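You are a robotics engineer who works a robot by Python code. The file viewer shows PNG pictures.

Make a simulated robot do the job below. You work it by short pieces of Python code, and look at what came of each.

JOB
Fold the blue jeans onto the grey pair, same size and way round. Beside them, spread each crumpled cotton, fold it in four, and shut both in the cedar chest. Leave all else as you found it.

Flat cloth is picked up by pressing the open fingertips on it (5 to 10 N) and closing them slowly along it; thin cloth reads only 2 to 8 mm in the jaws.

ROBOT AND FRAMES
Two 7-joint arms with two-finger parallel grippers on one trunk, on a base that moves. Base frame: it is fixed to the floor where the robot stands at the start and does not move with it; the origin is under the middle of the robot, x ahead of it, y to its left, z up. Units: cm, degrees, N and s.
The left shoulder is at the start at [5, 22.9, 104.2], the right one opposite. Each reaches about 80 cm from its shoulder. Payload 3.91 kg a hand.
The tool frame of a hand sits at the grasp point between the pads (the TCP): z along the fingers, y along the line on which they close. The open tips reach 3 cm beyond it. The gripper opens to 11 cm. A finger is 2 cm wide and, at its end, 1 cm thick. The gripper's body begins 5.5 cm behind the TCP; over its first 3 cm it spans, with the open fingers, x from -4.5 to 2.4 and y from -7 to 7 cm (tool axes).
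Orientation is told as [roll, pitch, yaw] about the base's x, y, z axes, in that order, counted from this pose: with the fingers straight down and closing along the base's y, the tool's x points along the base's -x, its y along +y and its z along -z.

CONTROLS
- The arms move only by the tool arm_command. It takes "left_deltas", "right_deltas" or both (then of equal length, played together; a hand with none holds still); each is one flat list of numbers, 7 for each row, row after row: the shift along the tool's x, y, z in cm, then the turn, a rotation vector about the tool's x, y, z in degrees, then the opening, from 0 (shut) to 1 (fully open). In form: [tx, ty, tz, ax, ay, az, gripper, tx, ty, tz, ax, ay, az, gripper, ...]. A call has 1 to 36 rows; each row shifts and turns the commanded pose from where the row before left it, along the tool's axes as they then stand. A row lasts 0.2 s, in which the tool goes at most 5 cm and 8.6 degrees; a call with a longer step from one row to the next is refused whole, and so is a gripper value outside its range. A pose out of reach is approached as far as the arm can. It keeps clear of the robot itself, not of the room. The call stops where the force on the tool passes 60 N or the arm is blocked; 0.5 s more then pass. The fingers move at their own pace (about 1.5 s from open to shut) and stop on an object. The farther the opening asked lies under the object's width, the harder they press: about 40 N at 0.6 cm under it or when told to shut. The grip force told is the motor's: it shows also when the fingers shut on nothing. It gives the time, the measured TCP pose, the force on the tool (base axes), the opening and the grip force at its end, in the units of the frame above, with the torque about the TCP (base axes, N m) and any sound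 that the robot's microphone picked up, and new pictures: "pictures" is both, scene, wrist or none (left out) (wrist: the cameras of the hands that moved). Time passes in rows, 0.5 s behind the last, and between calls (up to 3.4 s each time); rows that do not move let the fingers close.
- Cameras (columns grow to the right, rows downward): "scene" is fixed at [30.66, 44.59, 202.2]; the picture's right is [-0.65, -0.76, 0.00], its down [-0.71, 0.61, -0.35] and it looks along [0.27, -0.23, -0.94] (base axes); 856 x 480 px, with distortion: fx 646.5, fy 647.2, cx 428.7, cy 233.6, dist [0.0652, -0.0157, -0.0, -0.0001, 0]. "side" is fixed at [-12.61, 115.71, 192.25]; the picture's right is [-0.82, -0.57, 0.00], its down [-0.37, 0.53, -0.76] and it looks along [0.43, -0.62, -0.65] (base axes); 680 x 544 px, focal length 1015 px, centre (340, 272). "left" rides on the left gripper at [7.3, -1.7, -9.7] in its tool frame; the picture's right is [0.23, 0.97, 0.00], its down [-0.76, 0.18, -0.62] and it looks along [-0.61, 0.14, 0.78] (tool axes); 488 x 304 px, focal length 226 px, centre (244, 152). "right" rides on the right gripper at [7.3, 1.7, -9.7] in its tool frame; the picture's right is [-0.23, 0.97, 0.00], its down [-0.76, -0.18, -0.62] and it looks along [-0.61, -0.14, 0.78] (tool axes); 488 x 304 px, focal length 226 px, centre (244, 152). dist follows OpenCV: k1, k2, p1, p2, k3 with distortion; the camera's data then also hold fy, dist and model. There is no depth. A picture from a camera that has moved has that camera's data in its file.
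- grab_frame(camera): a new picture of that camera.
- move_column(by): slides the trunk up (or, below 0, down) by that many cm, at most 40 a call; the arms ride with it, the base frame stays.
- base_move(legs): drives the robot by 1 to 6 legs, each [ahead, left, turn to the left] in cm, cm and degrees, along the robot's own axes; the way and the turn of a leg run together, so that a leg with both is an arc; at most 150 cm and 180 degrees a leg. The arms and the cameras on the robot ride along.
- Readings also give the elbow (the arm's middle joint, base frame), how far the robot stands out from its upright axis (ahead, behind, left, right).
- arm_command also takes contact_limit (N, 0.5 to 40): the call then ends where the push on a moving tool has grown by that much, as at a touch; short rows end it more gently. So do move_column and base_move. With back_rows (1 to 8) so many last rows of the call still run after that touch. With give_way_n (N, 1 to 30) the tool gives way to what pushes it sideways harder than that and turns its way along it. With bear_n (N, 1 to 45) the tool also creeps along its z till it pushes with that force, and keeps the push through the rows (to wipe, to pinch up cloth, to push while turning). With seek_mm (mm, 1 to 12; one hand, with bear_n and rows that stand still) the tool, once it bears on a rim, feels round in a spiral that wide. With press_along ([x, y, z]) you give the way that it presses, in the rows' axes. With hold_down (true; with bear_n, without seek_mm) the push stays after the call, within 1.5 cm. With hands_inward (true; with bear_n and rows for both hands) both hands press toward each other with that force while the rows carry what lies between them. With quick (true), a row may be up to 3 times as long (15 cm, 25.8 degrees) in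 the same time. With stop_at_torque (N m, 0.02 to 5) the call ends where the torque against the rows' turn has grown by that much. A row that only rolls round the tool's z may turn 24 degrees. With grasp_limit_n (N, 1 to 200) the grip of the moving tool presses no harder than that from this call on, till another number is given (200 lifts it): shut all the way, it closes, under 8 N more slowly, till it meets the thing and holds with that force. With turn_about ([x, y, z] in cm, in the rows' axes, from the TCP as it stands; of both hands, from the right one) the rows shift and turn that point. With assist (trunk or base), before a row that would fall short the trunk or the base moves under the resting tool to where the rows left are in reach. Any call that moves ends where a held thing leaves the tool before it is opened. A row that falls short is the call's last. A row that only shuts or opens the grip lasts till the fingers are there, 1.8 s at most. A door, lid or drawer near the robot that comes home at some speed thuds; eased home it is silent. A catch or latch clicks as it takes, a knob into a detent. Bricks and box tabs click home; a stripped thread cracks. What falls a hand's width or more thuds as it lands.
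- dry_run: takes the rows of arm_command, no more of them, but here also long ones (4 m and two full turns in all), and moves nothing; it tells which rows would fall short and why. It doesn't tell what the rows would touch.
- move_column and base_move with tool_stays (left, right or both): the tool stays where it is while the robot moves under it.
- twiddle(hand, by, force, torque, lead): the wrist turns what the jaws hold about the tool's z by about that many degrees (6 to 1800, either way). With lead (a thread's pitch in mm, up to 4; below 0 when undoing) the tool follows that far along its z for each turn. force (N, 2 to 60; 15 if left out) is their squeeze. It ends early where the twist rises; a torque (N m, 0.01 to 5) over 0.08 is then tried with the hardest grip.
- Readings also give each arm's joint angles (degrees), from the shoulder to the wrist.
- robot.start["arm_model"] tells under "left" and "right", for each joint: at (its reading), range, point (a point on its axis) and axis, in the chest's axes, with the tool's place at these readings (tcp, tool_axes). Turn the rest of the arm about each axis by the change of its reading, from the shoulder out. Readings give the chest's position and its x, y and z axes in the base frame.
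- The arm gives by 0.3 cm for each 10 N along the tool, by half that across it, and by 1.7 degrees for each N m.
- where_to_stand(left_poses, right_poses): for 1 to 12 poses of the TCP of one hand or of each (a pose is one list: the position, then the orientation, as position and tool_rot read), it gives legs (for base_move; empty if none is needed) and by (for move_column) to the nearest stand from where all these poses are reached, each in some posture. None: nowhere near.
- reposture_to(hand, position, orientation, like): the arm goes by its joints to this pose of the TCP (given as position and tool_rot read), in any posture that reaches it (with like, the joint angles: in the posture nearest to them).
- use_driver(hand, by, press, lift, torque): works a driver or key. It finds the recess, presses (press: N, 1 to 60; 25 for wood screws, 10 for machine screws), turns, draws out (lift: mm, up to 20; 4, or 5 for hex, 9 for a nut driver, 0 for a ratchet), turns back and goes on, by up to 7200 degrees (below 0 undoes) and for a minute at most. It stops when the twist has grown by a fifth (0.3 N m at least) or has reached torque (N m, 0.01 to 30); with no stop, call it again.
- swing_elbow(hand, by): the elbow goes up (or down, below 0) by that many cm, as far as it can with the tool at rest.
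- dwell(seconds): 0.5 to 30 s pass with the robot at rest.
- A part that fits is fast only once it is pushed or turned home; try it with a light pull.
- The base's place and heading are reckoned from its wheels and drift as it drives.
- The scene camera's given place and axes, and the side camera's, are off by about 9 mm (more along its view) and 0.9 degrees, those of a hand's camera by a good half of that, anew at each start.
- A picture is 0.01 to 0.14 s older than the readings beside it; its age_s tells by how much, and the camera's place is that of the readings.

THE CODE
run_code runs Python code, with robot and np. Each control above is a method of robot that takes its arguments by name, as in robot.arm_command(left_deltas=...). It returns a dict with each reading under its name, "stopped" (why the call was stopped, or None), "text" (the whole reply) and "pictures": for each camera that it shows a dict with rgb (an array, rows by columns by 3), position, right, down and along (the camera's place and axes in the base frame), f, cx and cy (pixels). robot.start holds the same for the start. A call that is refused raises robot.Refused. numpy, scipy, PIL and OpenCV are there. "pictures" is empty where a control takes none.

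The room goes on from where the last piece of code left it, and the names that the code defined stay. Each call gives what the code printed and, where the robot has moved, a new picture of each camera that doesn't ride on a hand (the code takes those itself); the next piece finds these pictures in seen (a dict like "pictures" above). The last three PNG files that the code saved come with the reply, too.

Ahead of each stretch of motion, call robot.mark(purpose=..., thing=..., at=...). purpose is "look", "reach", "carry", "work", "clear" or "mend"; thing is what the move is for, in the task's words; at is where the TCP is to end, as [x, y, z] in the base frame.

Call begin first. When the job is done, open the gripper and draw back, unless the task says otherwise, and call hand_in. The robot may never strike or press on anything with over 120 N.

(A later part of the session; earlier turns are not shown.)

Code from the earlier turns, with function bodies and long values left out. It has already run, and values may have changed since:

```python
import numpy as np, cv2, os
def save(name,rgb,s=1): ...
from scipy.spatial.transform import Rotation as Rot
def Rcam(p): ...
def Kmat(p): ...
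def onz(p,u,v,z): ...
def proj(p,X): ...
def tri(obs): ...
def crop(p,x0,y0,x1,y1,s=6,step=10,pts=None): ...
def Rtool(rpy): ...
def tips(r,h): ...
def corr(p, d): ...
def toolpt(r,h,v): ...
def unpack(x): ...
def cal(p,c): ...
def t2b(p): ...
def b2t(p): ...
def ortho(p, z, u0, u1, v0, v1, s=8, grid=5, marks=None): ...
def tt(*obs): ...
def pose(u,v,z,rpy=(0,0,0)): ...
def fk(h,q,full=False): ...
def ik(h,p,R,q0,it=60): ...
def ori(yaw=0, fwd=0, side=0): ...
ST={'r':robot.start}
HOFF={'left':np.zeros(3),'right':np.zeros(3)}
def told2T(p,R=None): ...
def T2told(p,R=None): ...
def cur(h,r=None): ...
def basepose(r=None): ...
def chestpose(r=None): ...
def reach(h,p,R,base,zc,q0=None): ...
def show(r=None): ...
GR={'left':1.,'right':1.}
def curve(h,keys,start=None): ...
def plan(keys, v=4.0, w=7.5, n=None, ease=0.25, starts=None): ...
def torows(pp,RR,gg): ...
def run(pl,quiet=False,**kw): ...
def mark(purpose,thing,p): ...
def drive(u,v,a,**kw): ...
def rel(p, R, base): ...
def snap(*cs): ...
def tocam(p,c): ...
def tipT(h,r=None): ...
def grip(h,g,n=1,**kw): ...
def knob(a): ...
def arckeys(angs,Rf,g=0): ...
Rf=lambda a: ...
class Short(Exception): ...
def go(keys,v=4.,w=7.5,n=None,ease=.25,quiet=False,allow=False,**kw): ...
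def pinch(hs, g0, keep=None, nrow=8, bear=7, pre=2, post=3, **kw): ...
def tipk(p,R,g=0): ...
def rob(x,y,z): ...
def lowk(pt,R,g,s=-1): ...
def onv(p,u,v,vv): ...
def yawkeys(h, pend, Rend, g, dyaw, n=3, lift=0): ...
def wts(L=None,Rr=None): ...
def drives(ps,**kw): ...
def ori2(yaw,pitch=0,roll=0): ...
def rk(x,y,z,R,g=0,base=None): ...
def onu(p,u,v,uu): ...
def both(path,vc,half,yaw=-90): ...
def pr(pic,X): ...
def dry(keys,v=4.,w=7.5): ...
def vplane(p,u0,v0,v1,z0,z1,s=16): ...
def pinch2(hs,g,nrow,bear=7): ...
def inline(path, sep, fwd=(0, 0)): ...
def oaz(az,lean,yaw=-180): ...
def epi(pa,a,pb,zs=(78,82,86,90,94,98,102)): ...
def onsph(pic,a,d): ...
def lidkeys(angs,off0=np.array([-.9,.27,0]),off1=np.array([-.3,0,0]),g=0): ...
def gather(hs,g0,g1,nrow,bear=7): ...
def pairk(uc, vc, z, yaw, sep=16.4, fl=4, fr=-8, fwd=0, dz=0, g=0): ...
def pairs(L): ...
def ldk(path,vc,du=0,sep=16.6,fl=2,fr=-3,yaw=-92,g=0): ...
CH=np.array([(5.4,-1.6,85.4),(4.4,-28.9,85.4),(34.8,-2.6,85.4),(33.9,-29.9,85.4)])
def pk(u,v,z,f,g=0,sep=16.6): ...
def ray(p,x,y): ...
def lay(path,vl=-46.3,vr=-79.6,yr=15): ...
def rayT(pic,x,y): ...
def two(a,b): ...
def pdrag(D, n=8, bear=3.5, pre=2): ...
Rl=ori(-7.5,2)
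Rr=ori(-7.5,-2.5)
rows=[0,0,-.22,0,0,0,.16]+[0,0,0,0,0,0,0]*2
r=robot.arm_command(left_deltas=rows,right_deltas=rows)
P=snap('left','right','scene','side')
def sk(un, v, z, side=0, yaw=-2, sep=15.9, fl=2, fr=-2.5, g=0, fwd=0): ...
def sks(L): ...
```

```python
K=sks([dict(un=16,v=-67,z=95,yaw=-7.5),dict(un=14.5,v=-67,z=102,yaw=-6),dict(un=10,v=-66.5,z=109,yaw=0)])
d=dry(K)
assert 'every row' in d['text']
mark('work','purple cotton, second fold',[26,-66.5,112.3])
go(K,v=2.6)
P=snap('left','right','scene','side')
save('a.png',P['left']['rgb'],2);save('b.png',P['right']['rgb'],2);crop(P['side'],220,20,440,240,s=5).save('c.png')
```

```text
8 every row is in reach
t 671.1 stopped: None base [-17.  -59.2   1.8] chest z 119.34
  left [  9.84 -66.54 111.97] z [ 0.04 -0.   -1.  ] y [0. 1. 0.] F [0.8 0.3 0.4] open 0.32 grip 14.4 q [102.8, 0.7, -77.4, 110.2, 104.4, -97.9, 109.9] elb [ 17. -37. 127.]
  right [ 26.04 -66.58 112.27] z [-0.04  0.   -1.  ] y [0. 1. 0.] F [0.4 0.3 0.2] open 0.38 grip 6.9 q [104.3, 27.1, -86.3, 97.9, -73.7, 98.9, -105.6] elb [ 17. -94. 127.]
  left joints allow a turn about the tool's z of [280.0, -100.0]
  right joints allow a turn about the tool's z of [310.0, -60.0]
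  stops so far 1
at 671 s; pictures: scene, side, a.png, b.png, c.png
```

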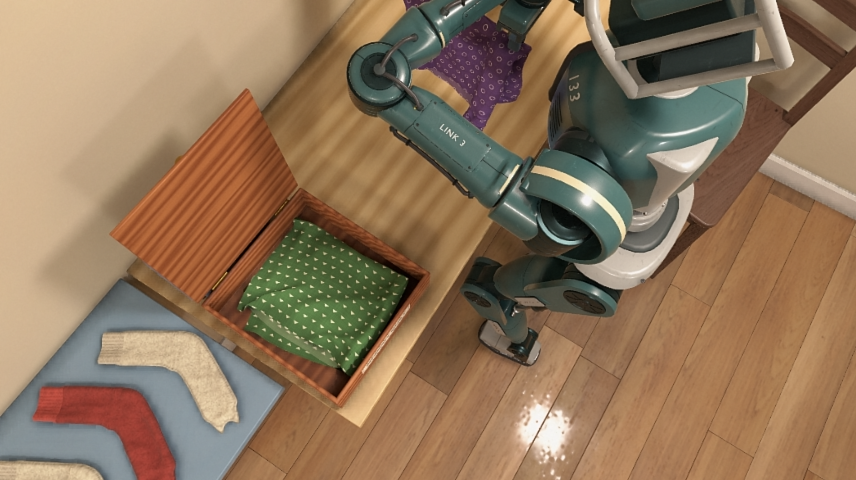

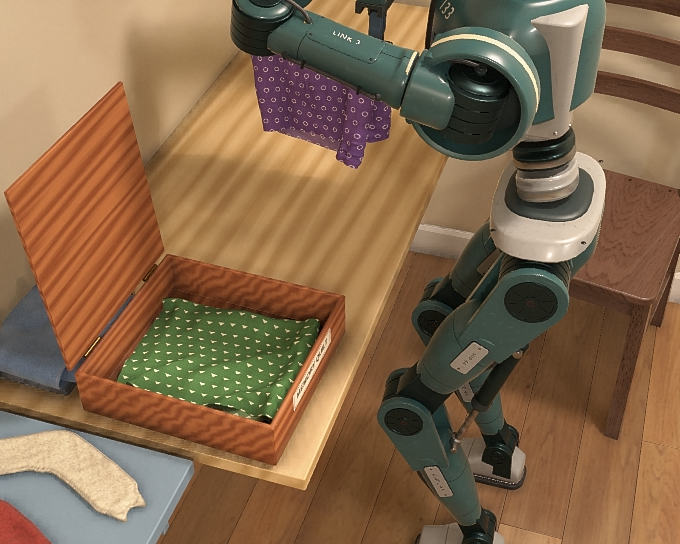

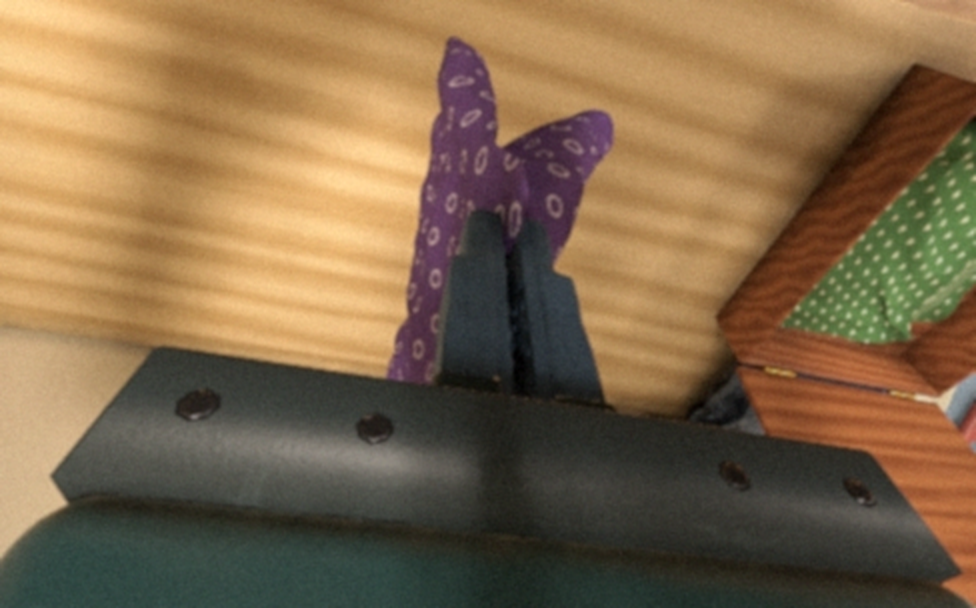

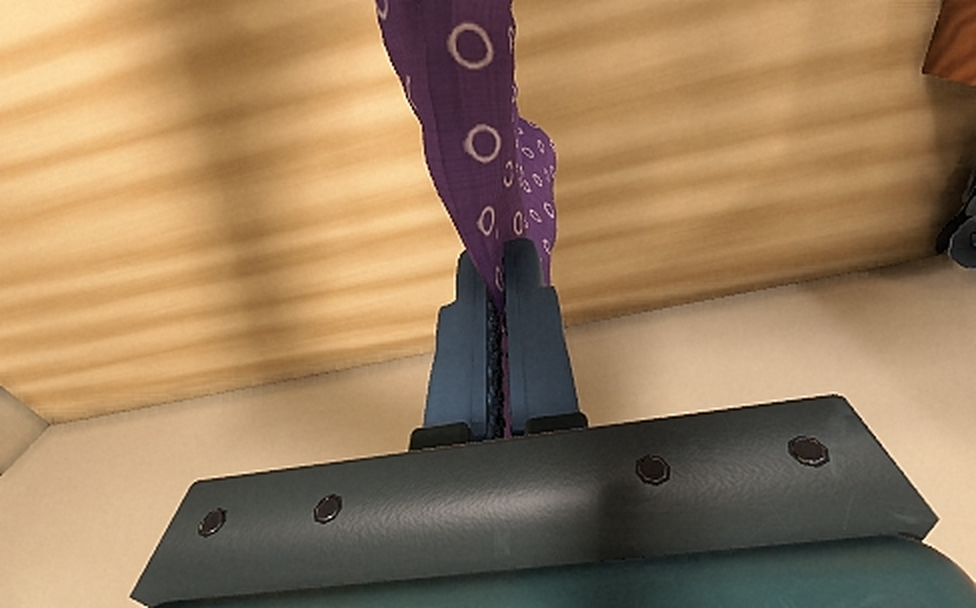

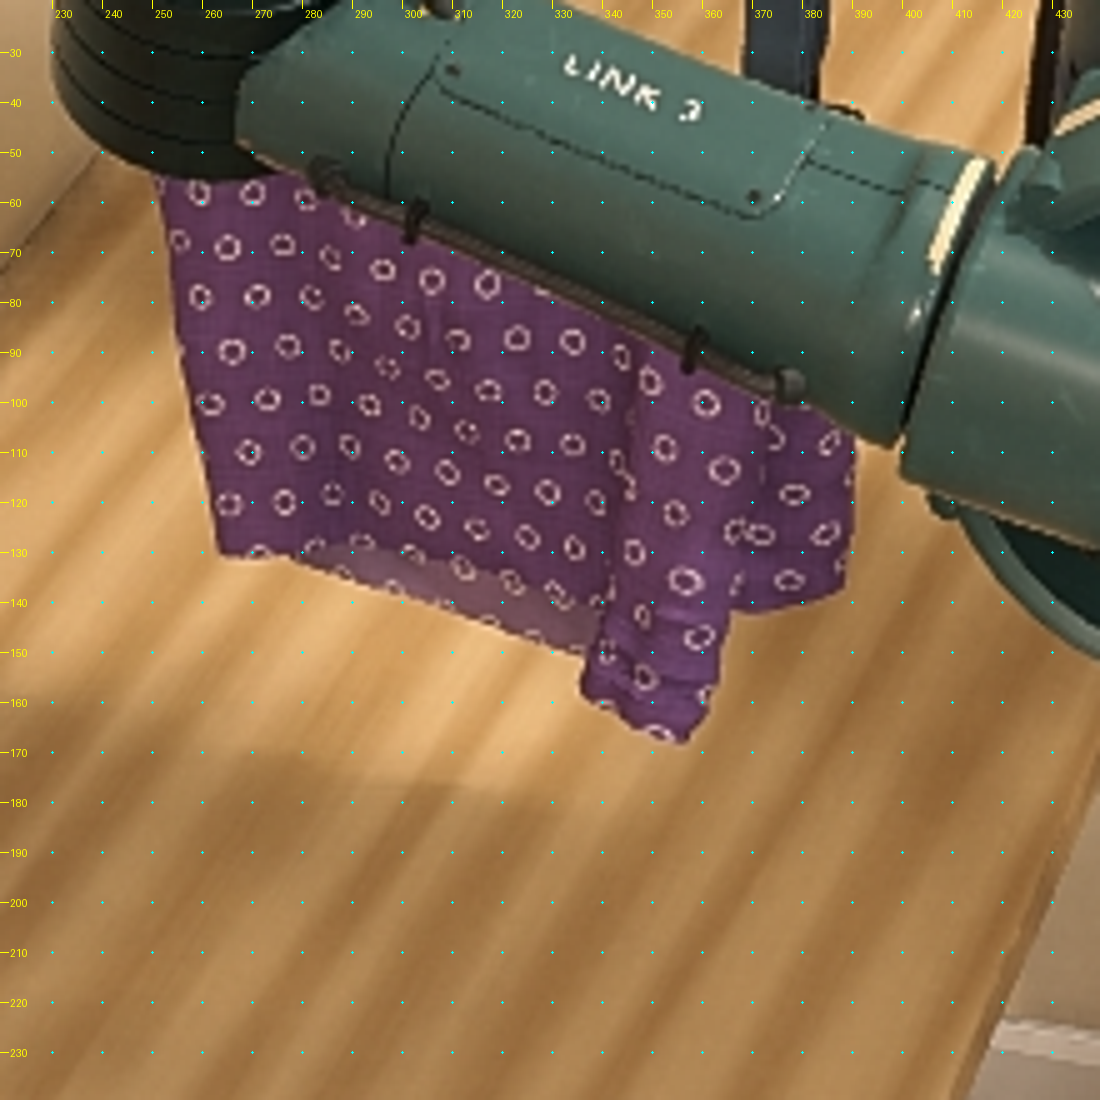

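```python
P=snap('left','right','scene','side')
crop(P['scene'],390,0,550,140,s=7).save('a.png');crop(P['side'],230,40,410,190,s=6).save('b.png');crop(P['left'],190,0,330,140,s=7).save('c.png')
print(tt((P['side'],356,168),(P['left'],298,56),(P['scene'],481,130)))
print(tt((P['side'],389,138),(P['left'],227,19),(P['scene'],517,100)))
print(tt((P['side'],263,131),(P['scene'],422,67)))
```

```text
(array([ 10.6, -59.1,  88.6]), [0.31, 0.08, 0.36])
(array([  8. , -69.4,  88.7]), [0.2, 0.45, 0.35])
(array([ 29.5, -65.2,  88.5]), [1.34, 1.34])
at 671 s; pictures: a.png, b.png, c.png
```

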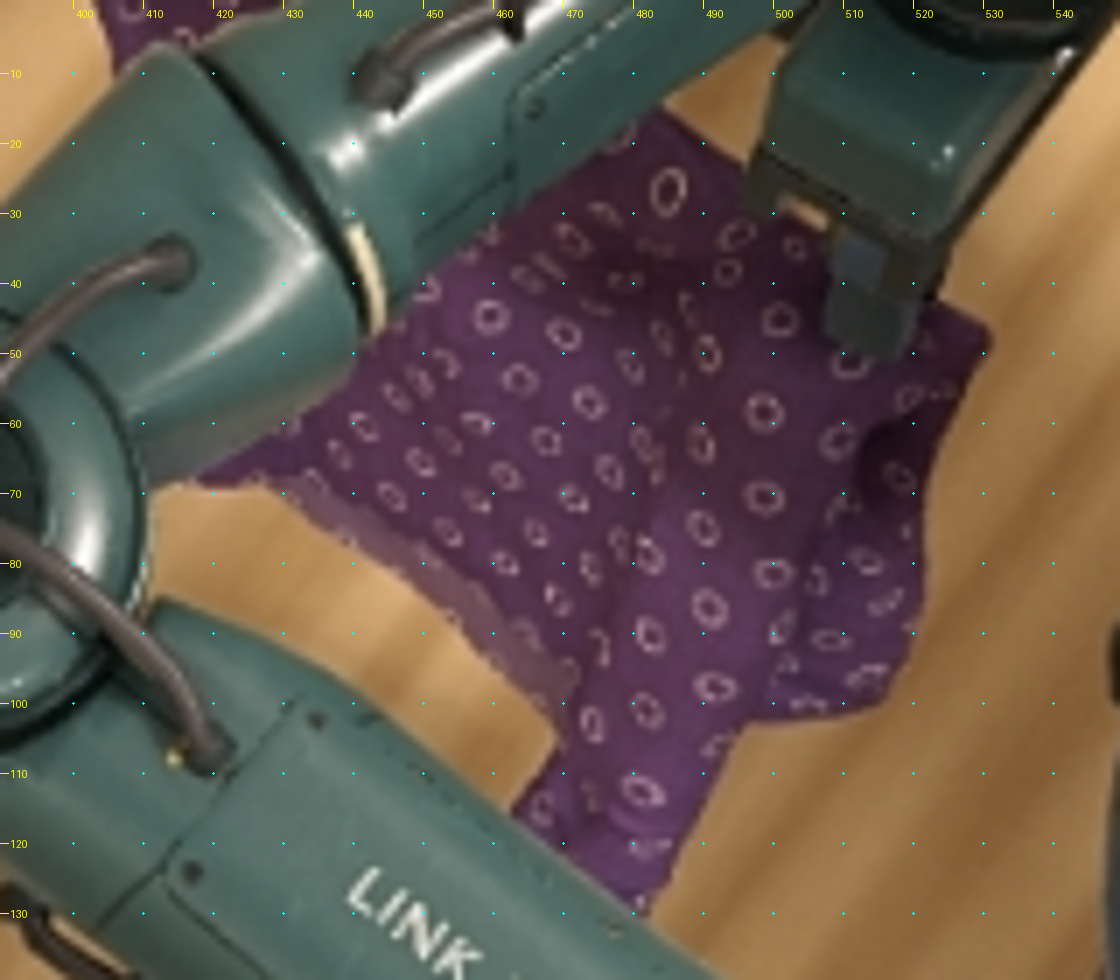

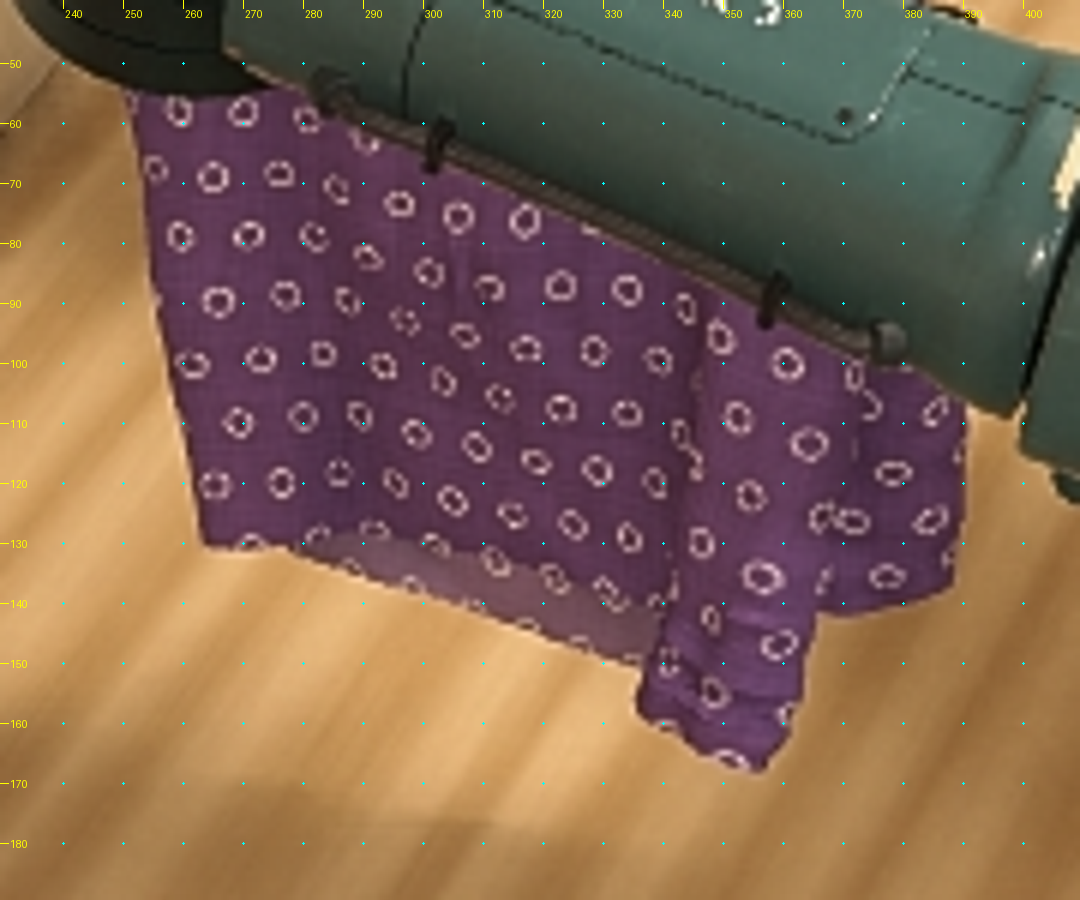

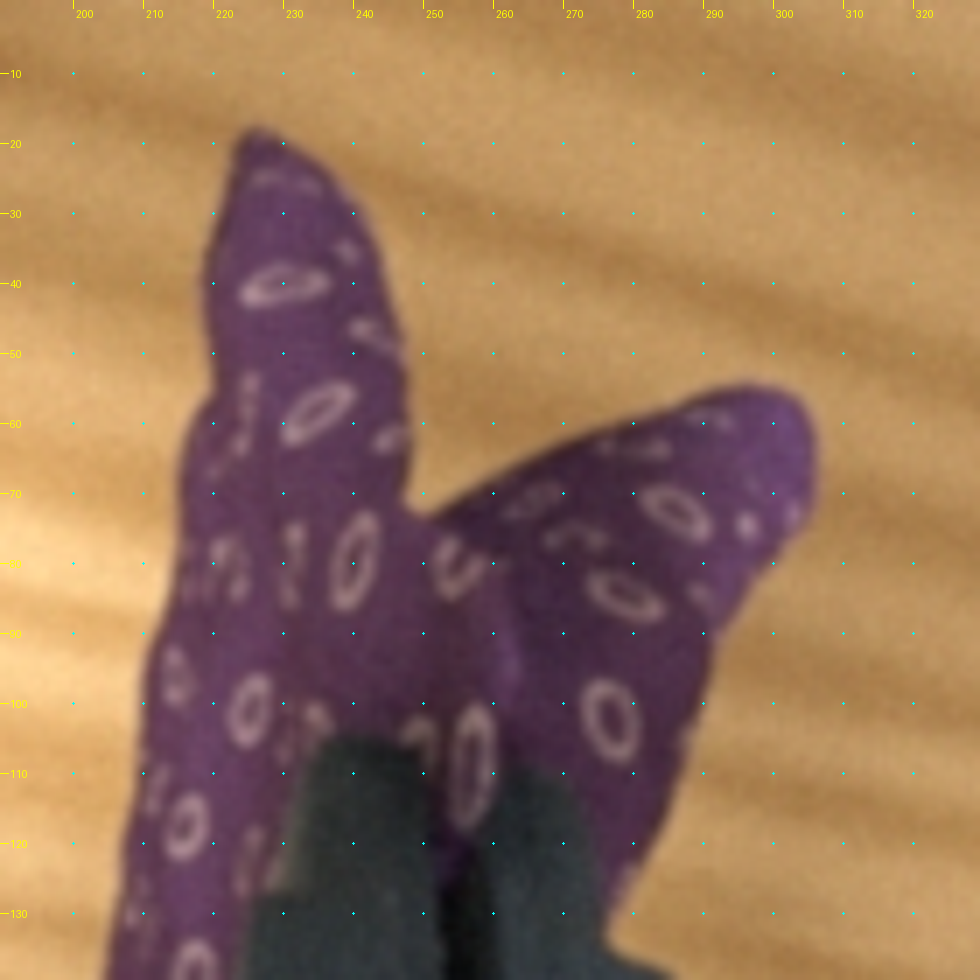

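```python
mark('carry','purple cotton',[23.5,-26.6,112.3])
drive(-19.8,-18,0)
P=snap('left','right','scene','side')
for c in ('scene','side'):
    pts=np.vstack([pr(P[c],tipT('left')),pr(P[c],tipT('right'))])
    print(c,pts[:8].mean(0).round(1),pts[8:].mean(0).round(1))
save('a.png',P['left']['rgb'],2);save('b.png',P['right']['rgb'],2)
```

```text
t 675.6 stopped: None base [-19.4 -18.2  -0.3] chest z 119.33
  left [  7.08 -26.45 111.94] z [ 0.04 -0.   -1.  ] y [0.04 1.   0.  ] F [0.7 0.1 0.3] open 0.32 grip 14.7 q [102.7, 0.7, -77.4, 110.2, 104.4, -97.9, 109.9] elb [ 16.   3. 127.]
  right [ 23.24 -27.15 112.22] z [-0.04  0.   -1.  ] y [0.04 1.   0.  ] F [0.7 0.5 0.2] open 0.38 grip 6.9 q [104.2, 27.1, -86.3, 98.0, -73.7, 98.8, -105.5] elb [ 13. -54. 126.]
  stops so far 1
scene [402.3 232.6] [320.  177.6]
side [312.5 180.5] [209.5 156.8]
at 676 s; pictures: scene, side, a.png, b.png
```

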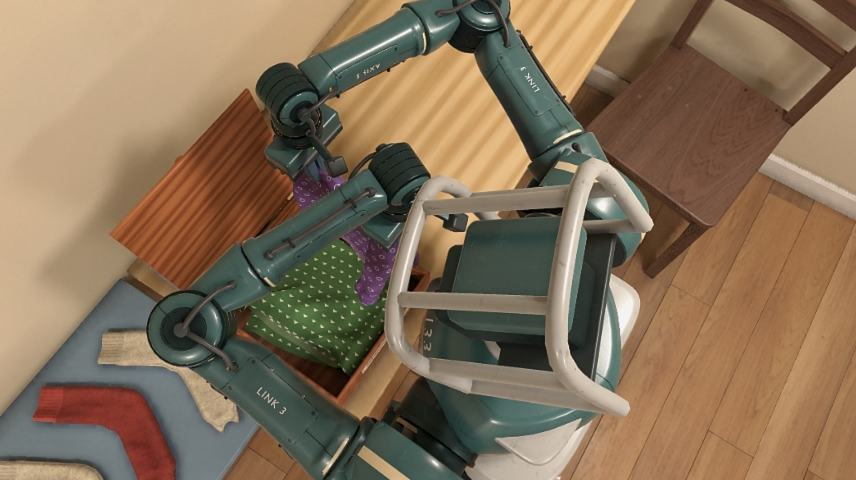

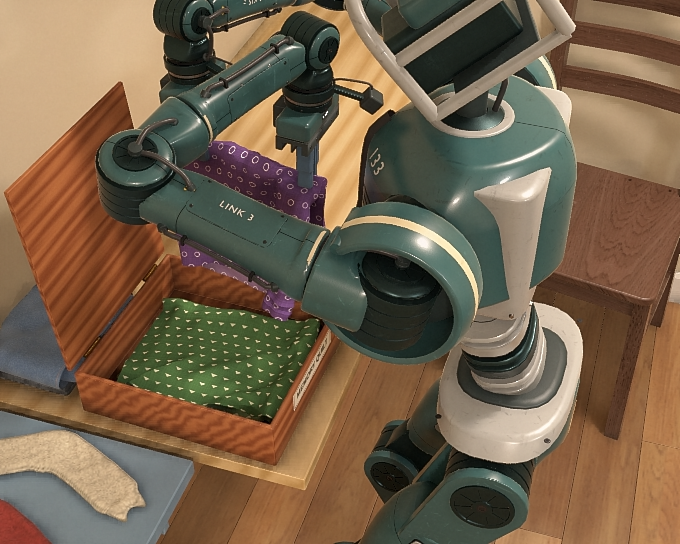

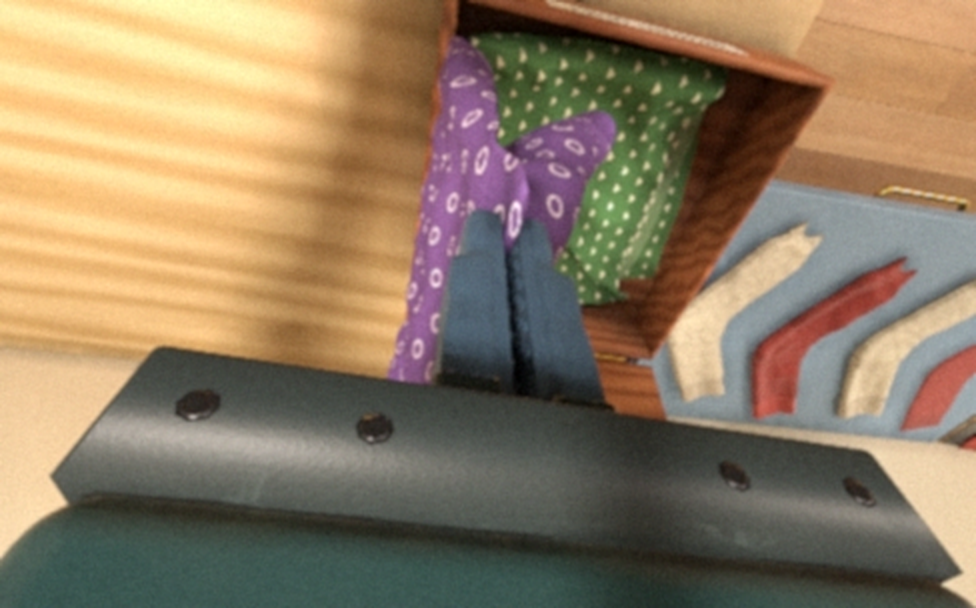

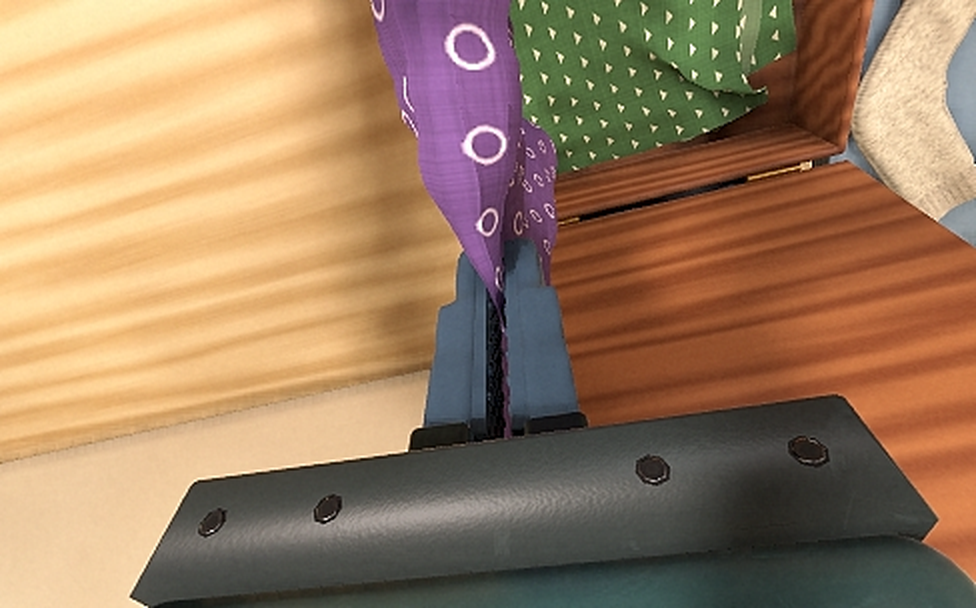

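```python
crop(P['side'],270,130,350,210,s=10,pts=pr(P['side'],tipT('left'))).save('a.png')
print(CH)
CHa=np.array(CH)
im=ortho(P['left'],85.4,-2,40,-36,4,s=22,marks=[c[:2] for c in CHa]);im.save('b.png')
im=ortho(P['right'],85.4,-2,40,-36,4,s=22,marks=[c[:2] for c in CHa]);im.save('c.png')
print(HOFF)
```

```text
[[  5.4  -1.6  85.4]
 [  4.4 -28.9  85.4]
 [ 34.8  -2.6  85.4]
 [ 33.9 -29.9  85.4]]
{'left': array([ 0.1 , -1.15,  0.  ]), 'right': array([ 0.15, -1.  ,  0.  ])}
at 676 s; pictures: a.png, b.png, c.png
```

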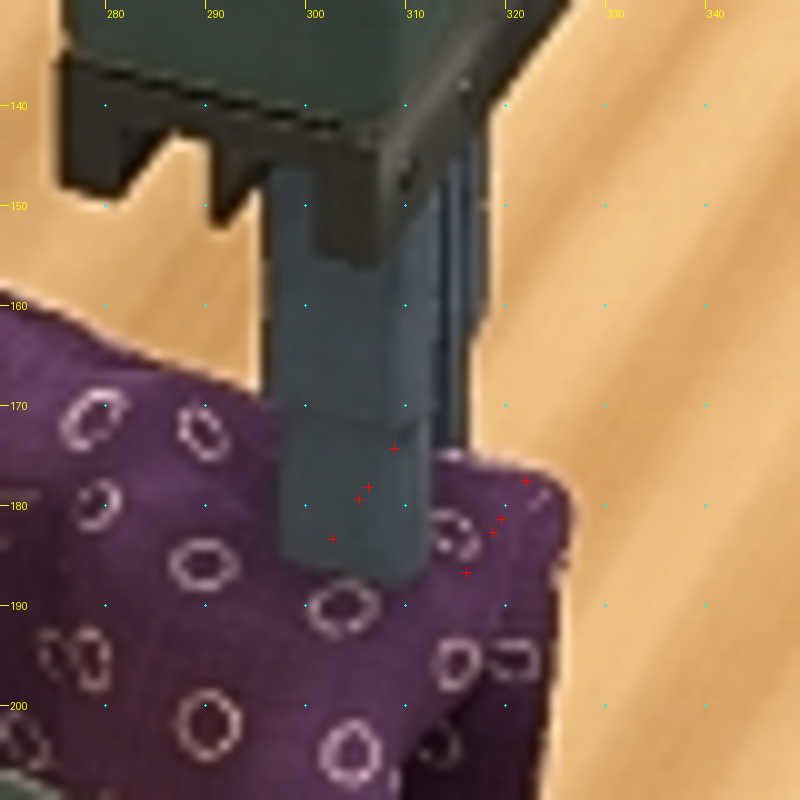

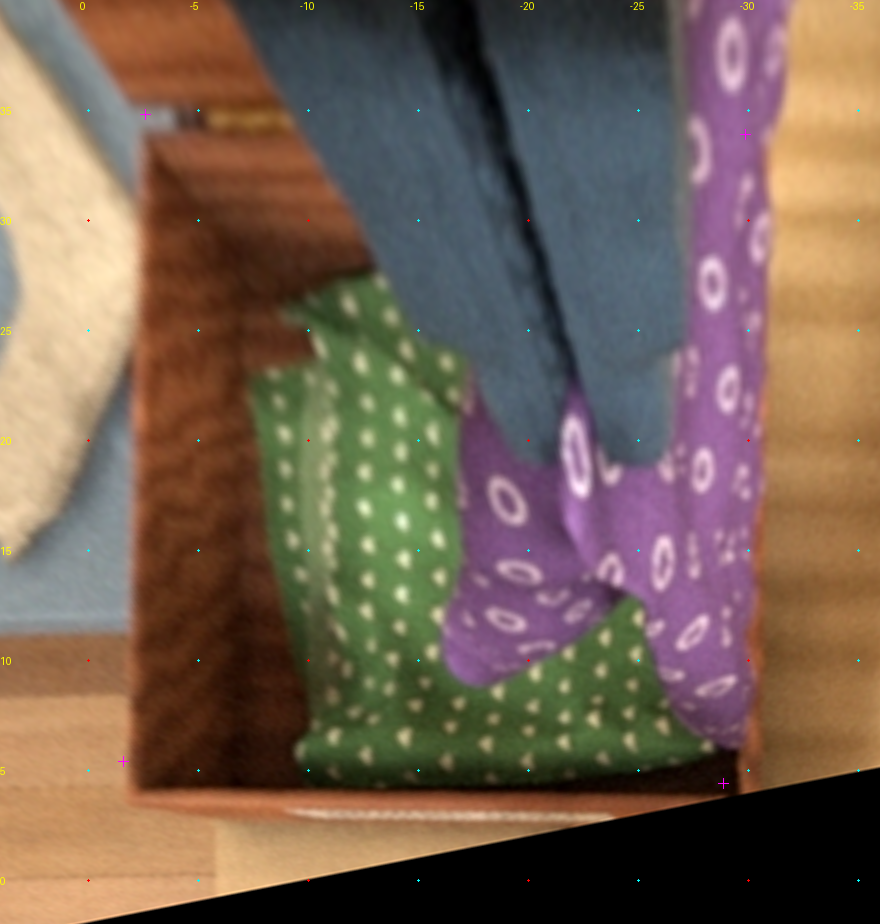

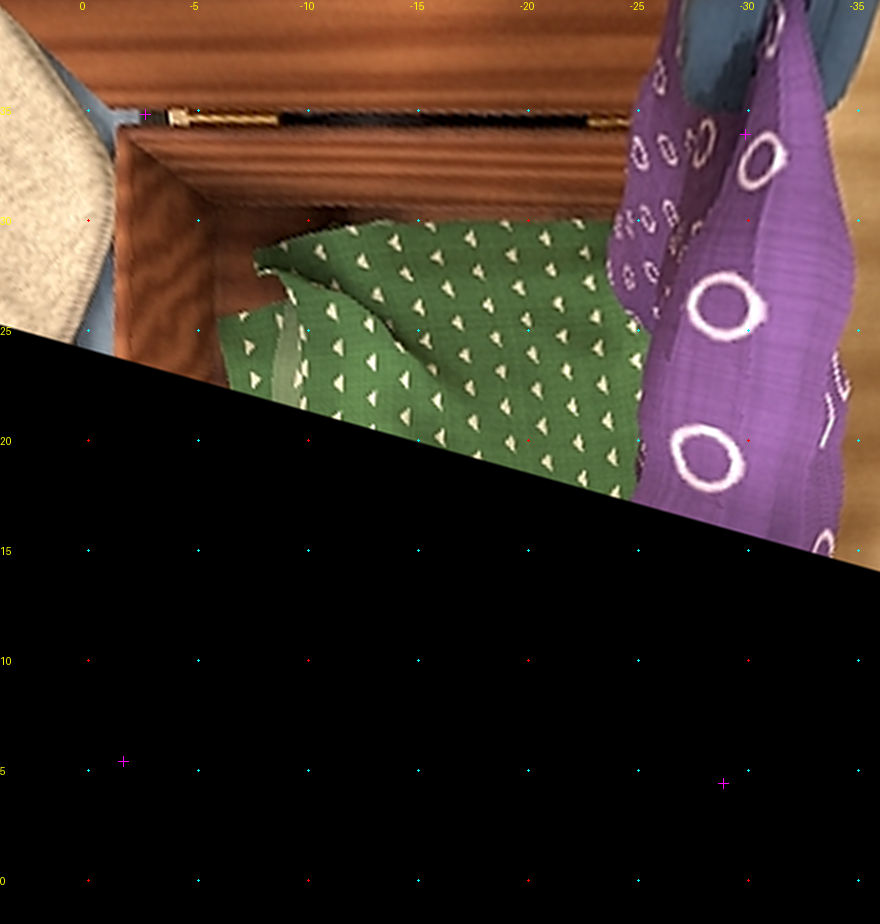

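```python
def S(un,v,z,side=0,g=0,sep=15.9): return dict(un=un,v=v,z=z,side=side,yaw=-.6,g=g,sep=sep)
K=sks([S(7.2,-19,107.8),S(7.3,-13.5,105,1),S(7.3,-10.5,102.4,3)])
K2=sks([S(7.2,-19,107.8),S(7.3,-13.5,105,1),S(7.3,-10.5,102.4,3),S(8.4,-4.5,102.2,8),S(8.2,-4.5,100.2,10),S(7.8,-8,97.3,12),S(7.6,-16,89.5,14),S(7.6,-22,83.6,12),S(7.6,-24,81.8,10)])
d=dry(K2)
assert 'every row' in d['text']
mark('carry','purple cotton',[23.6,-24.7,85])
go(K,v=1.7)
P=snap('left','right','scene','side')
save('a.png',P['left']['rgb'],2);save('b.png',P['right']['rgb'],2)
```

```text
18 every row is in reach
t 679.6 stopped: None base [-19.4 -18.1  -0.3] chest z 119.33
  left [  7.17 -10.66 105.42] z [ 0.04  0.05 -1.  ] y [0.01 1.   0.05] F [0.5 0.2 0.4] open 0.32 grip 14.5 q [93.7, 30.8, -81.1, 136.9, 98.9, -98.2, 106.6] elb [ 13.  19. 121.]
  right [ 23.31 -10.8  105.63] z [-0.04  0.05 -1.  ] y [0.01 1.   0.05] F [0.1 0.5 0.2] open 0.38 grip 6.7 q [97.3, 0.8, -89.4, 79.7, -80.1, 89.5, -100.8] elb [ 16. -40. 123.]
  left joints allow a turn about the tool's z of [280.0, -70.0]
  right joints allow a turn about the tool's z of [300.0, -70.0]
  stops so far 1
at 680 s; pictures: scene, side, a.png, b.png
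```

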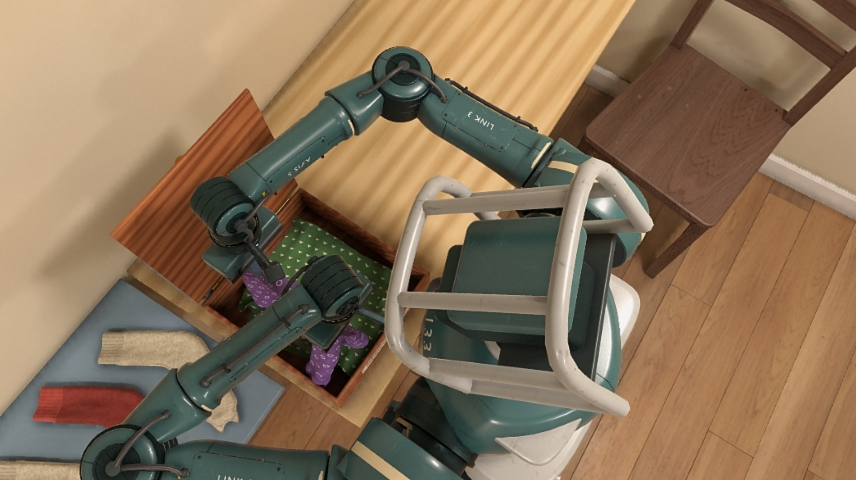

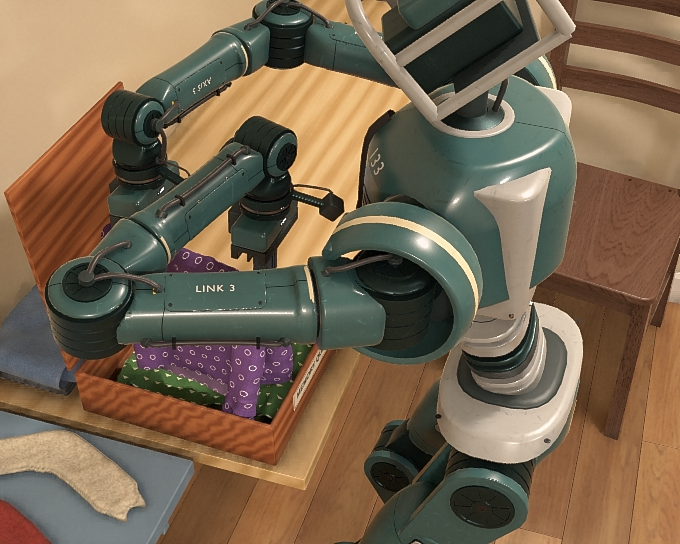

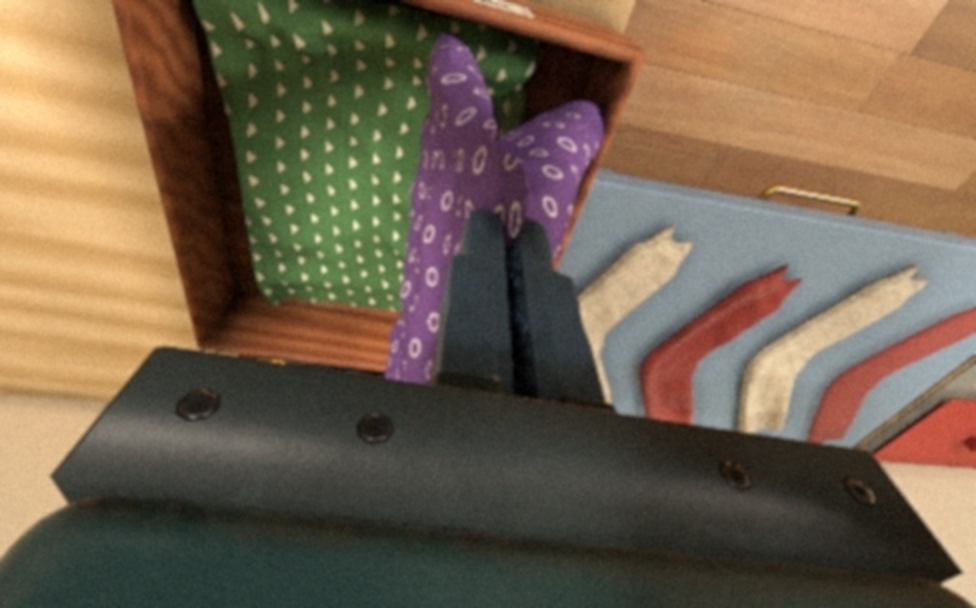

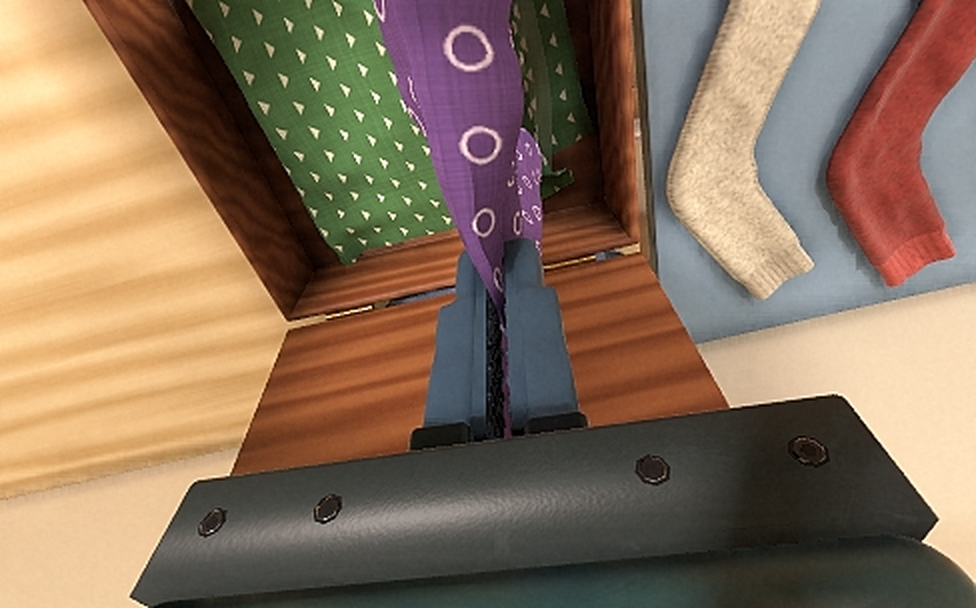

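```python
go(sks([S(8.1,-7.5,102.3,5),S(8.6,-4.7,102.2,7)]),v=1.3)
P=snap('left','right','scene','side')
save('a.png',P['left']['rgb'],2);save('b.png',P['right']['rgb'],2);crop(P['scene'],200,230,400,420,s=5).save('c.png')
```

```text
t 681.4 stopped: None base [-19.4 -18.1  -0.3] chest z 119.4
  left [  8.56  -5.1  105.14] z [ 0.03  0.12 -0.99] y [0.01 0.99 0.13] F [0.6 0.5 0.3] open 0.32 grip 14.1 q [97.2, 41.7, -85.7, 139.0, 99.4, -99.2, 97.6] elb [ 10.  24. 123.]
  right [ 24.64  -5.22 105.53] z [-0.04  0.12 -0.99] y [0.01 0.99 0.12] F [0.2 0.4 0.3] open 0.38 grip 6.5 q [96.0, -8.4, -88.4, 66.8, -80.7, 87.0, -104.7] elb [ 16. -35. 123.]
  left joints allow a turn about the tool's z of [270.0, -70.0]
  right joints allow a turn about the tool's z of [290.0, -60.0]
  stops so far 1
at 682 s; pictures: scene, side, a.png, b.png, c.png
```

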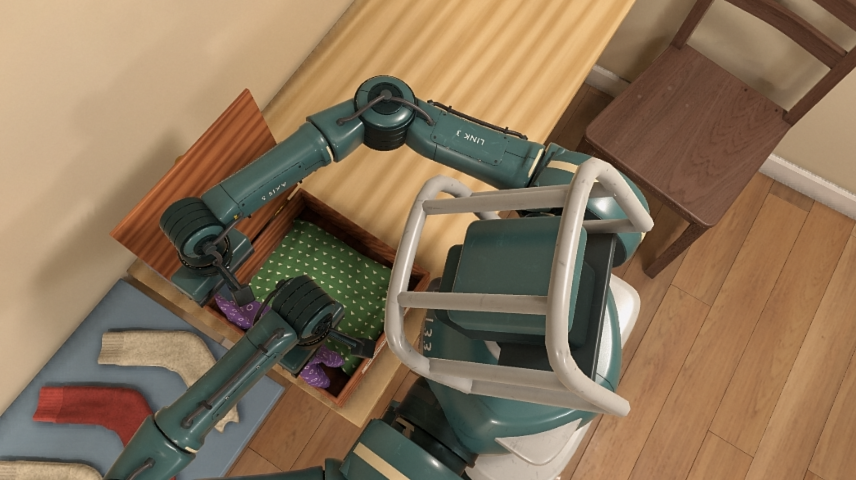

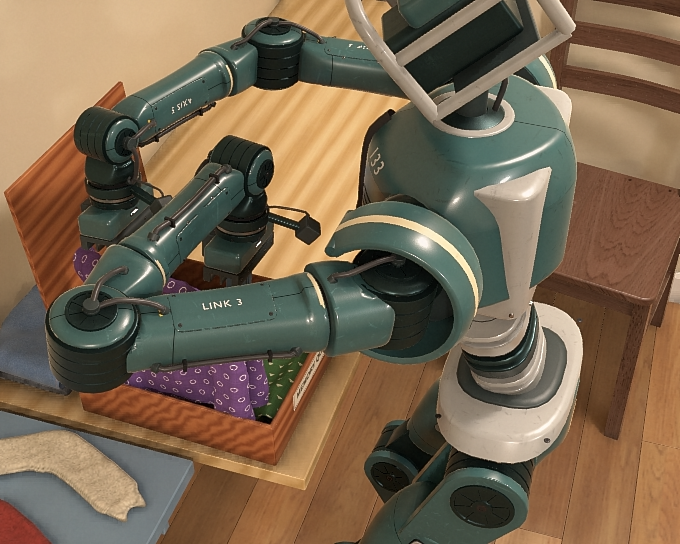

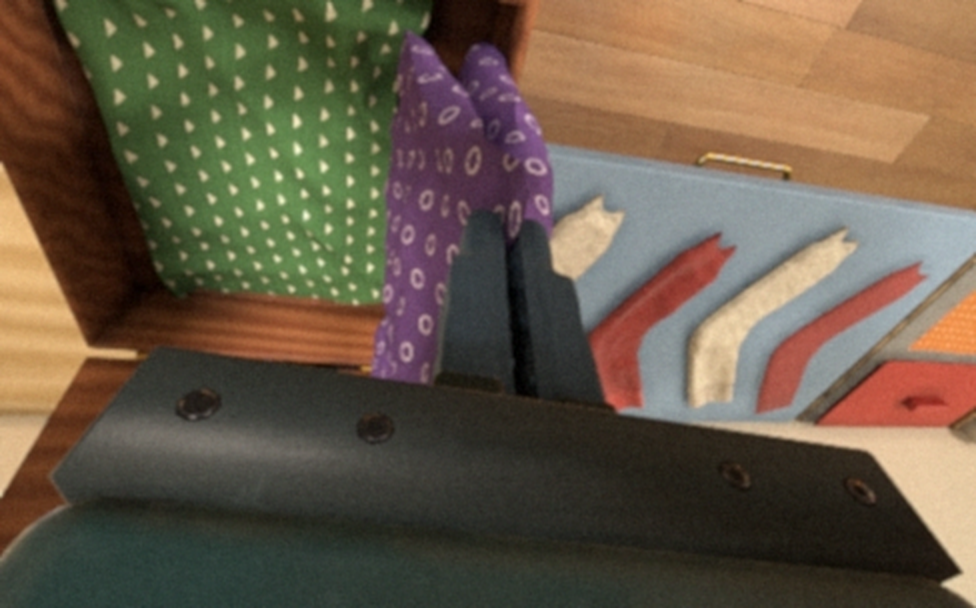

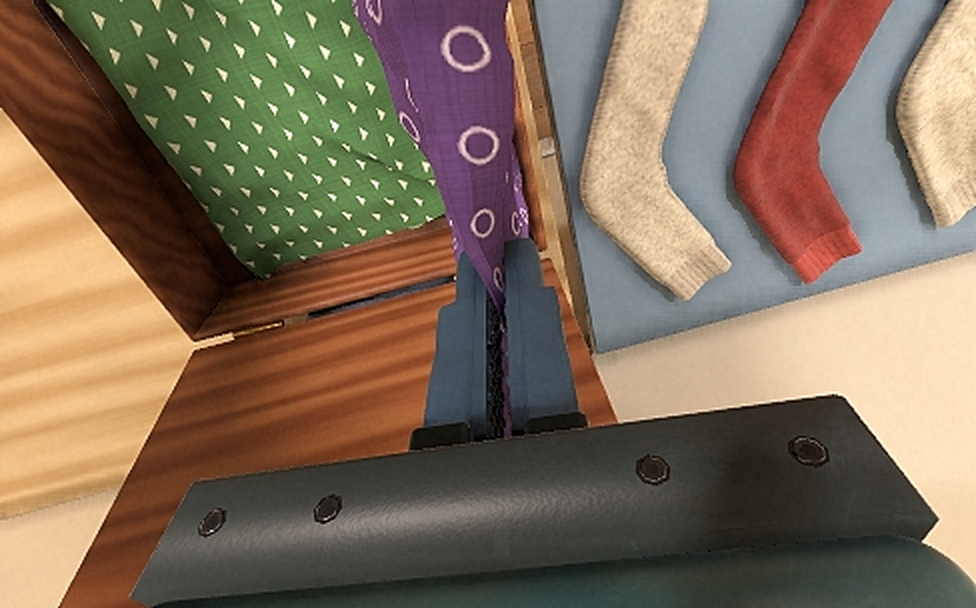

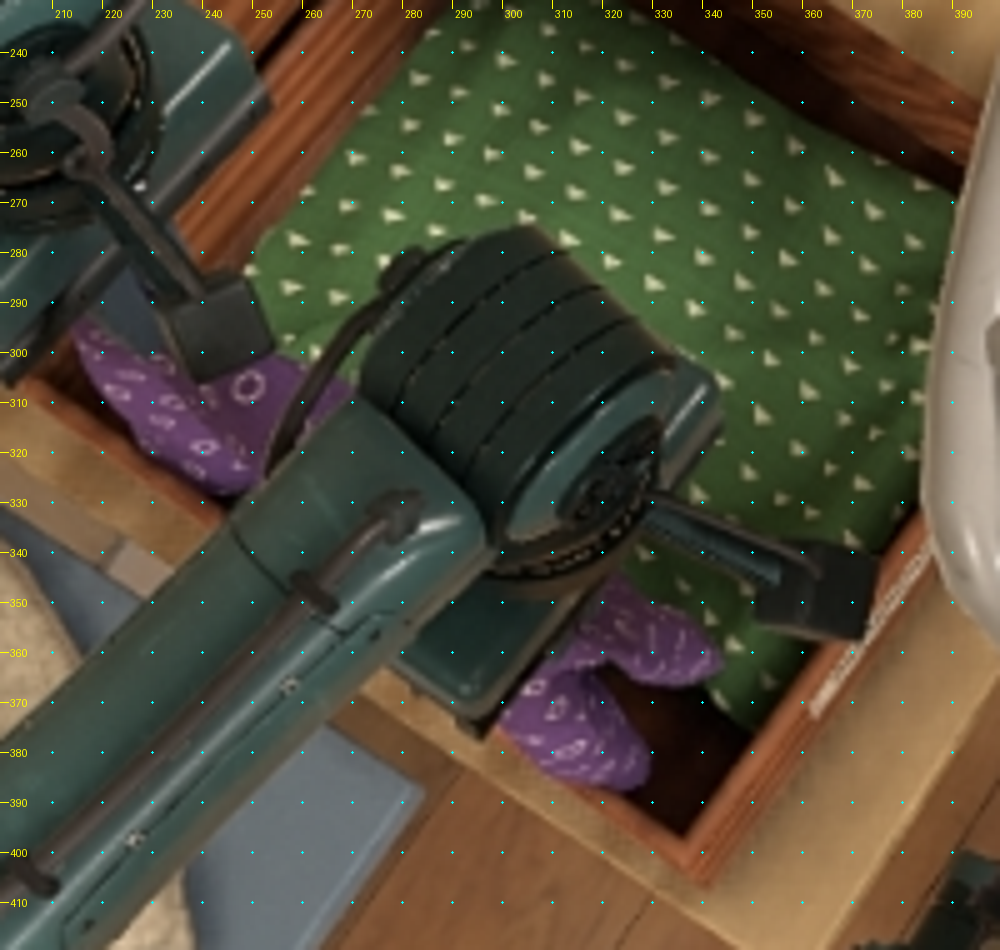

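```python
print(tt((P['left'],205,17),(P['scene'],344,362),(P['side'],268,406)))
print(tt((P['left'],242,22),(P['scene'],328,386)))
for z in (81,82): print([b2t(onz(P['left'],*q,z)).round(1) for q in [(205,17),(242,22),(192,100),(188,180)]])
ortho(P['left'],79.5,0,38,-32,0,s=24).save('a.png')
```

```text
(array([ 8. , -7.8, 81.5]), [0.6, 0.41, 0.2])
(array([ 8.4, -2.7, 77.8]), [0.66, 0.66])
[array([ 7.5, -7.9, 81. ]), array([ 7.1, -3.2, 81. ]), array([19.5, -8.6, 81. ]), array([38.6, -8. , 81. ])]
[array([ 7.4, -8. , 82. ]), array([ 7. , -3.3, 82. ]), array([19. , -8.6, 82. ]), array([37.5, -8. , 82. ])]
at 682 s; pictures: a.png
```

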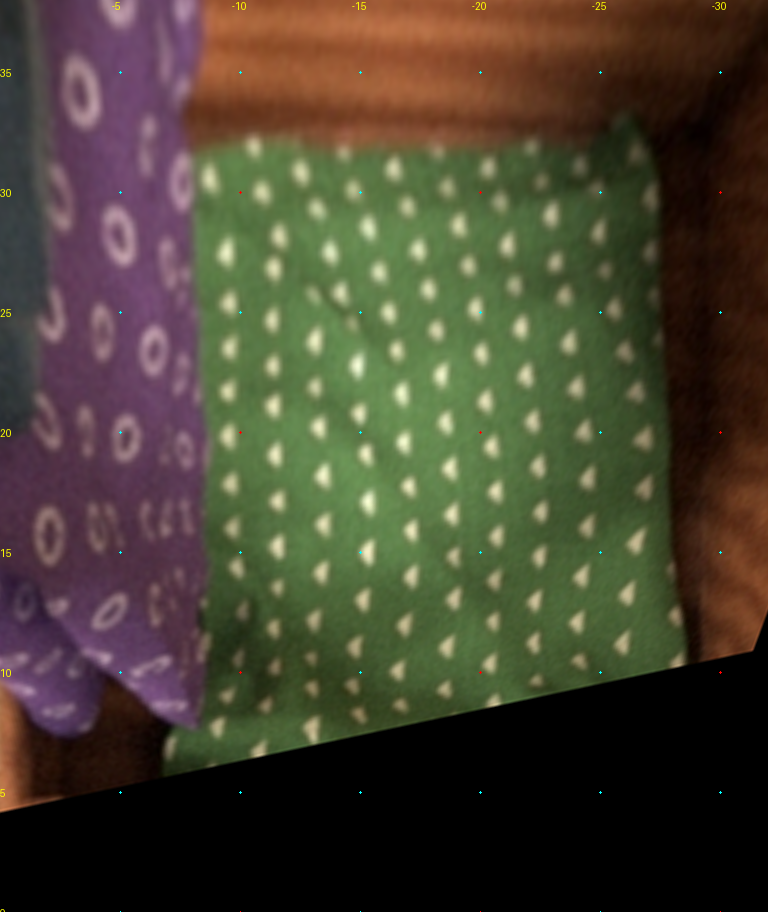

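```python
K=sks([S(8.2,-3.2,102.0,11),S(7.9,-2.2,101.3,14)])
dry(K)
go(K,v=1.2,w=4)
P=snap('left','right','scene','side')
save('a.png',P['left']['rgb'],2);save('b.png',P['right']['rgb'],2);ortho(P['left'],80.5,0,38,-32,2,s=24).save('c.png')
```

```text
2 every row is in reach
t 683.2 stopped: None base [-19.4 -18.1  -0.3] chest z 119.34
  left [  7.75  -2.96 104.28] z [ 0.04  0.24 -0.97] y [0.   0.97 0.24] F [0.7 0.2 0.5] open 0.32 grip 14.7 q [101.5, 41.4, -92.4, 140.9, 99.7, -100.7, 99.3] elb [ 10.  24. 124.]
  right [ 23.92  -3.12 104.44] z [-0.04  0.25 -0.97] y [0.03 0.97 0.25] F [0.3 0.2 0.3] open 0.38 grip 6.9 q [93.1, -7.1, -87.3, 70.2, -82.4, 79.8, -102.3] elb [ 16. -36. 121.]
  left joints allow a turn about the tool's z of [270.0, -70.0]
  right joints allow a turn about the tool's z of [280.0, -70.0]
  stops so far 1
at 684 s; pictures: scene, side, a.png, b.png, c.png
```

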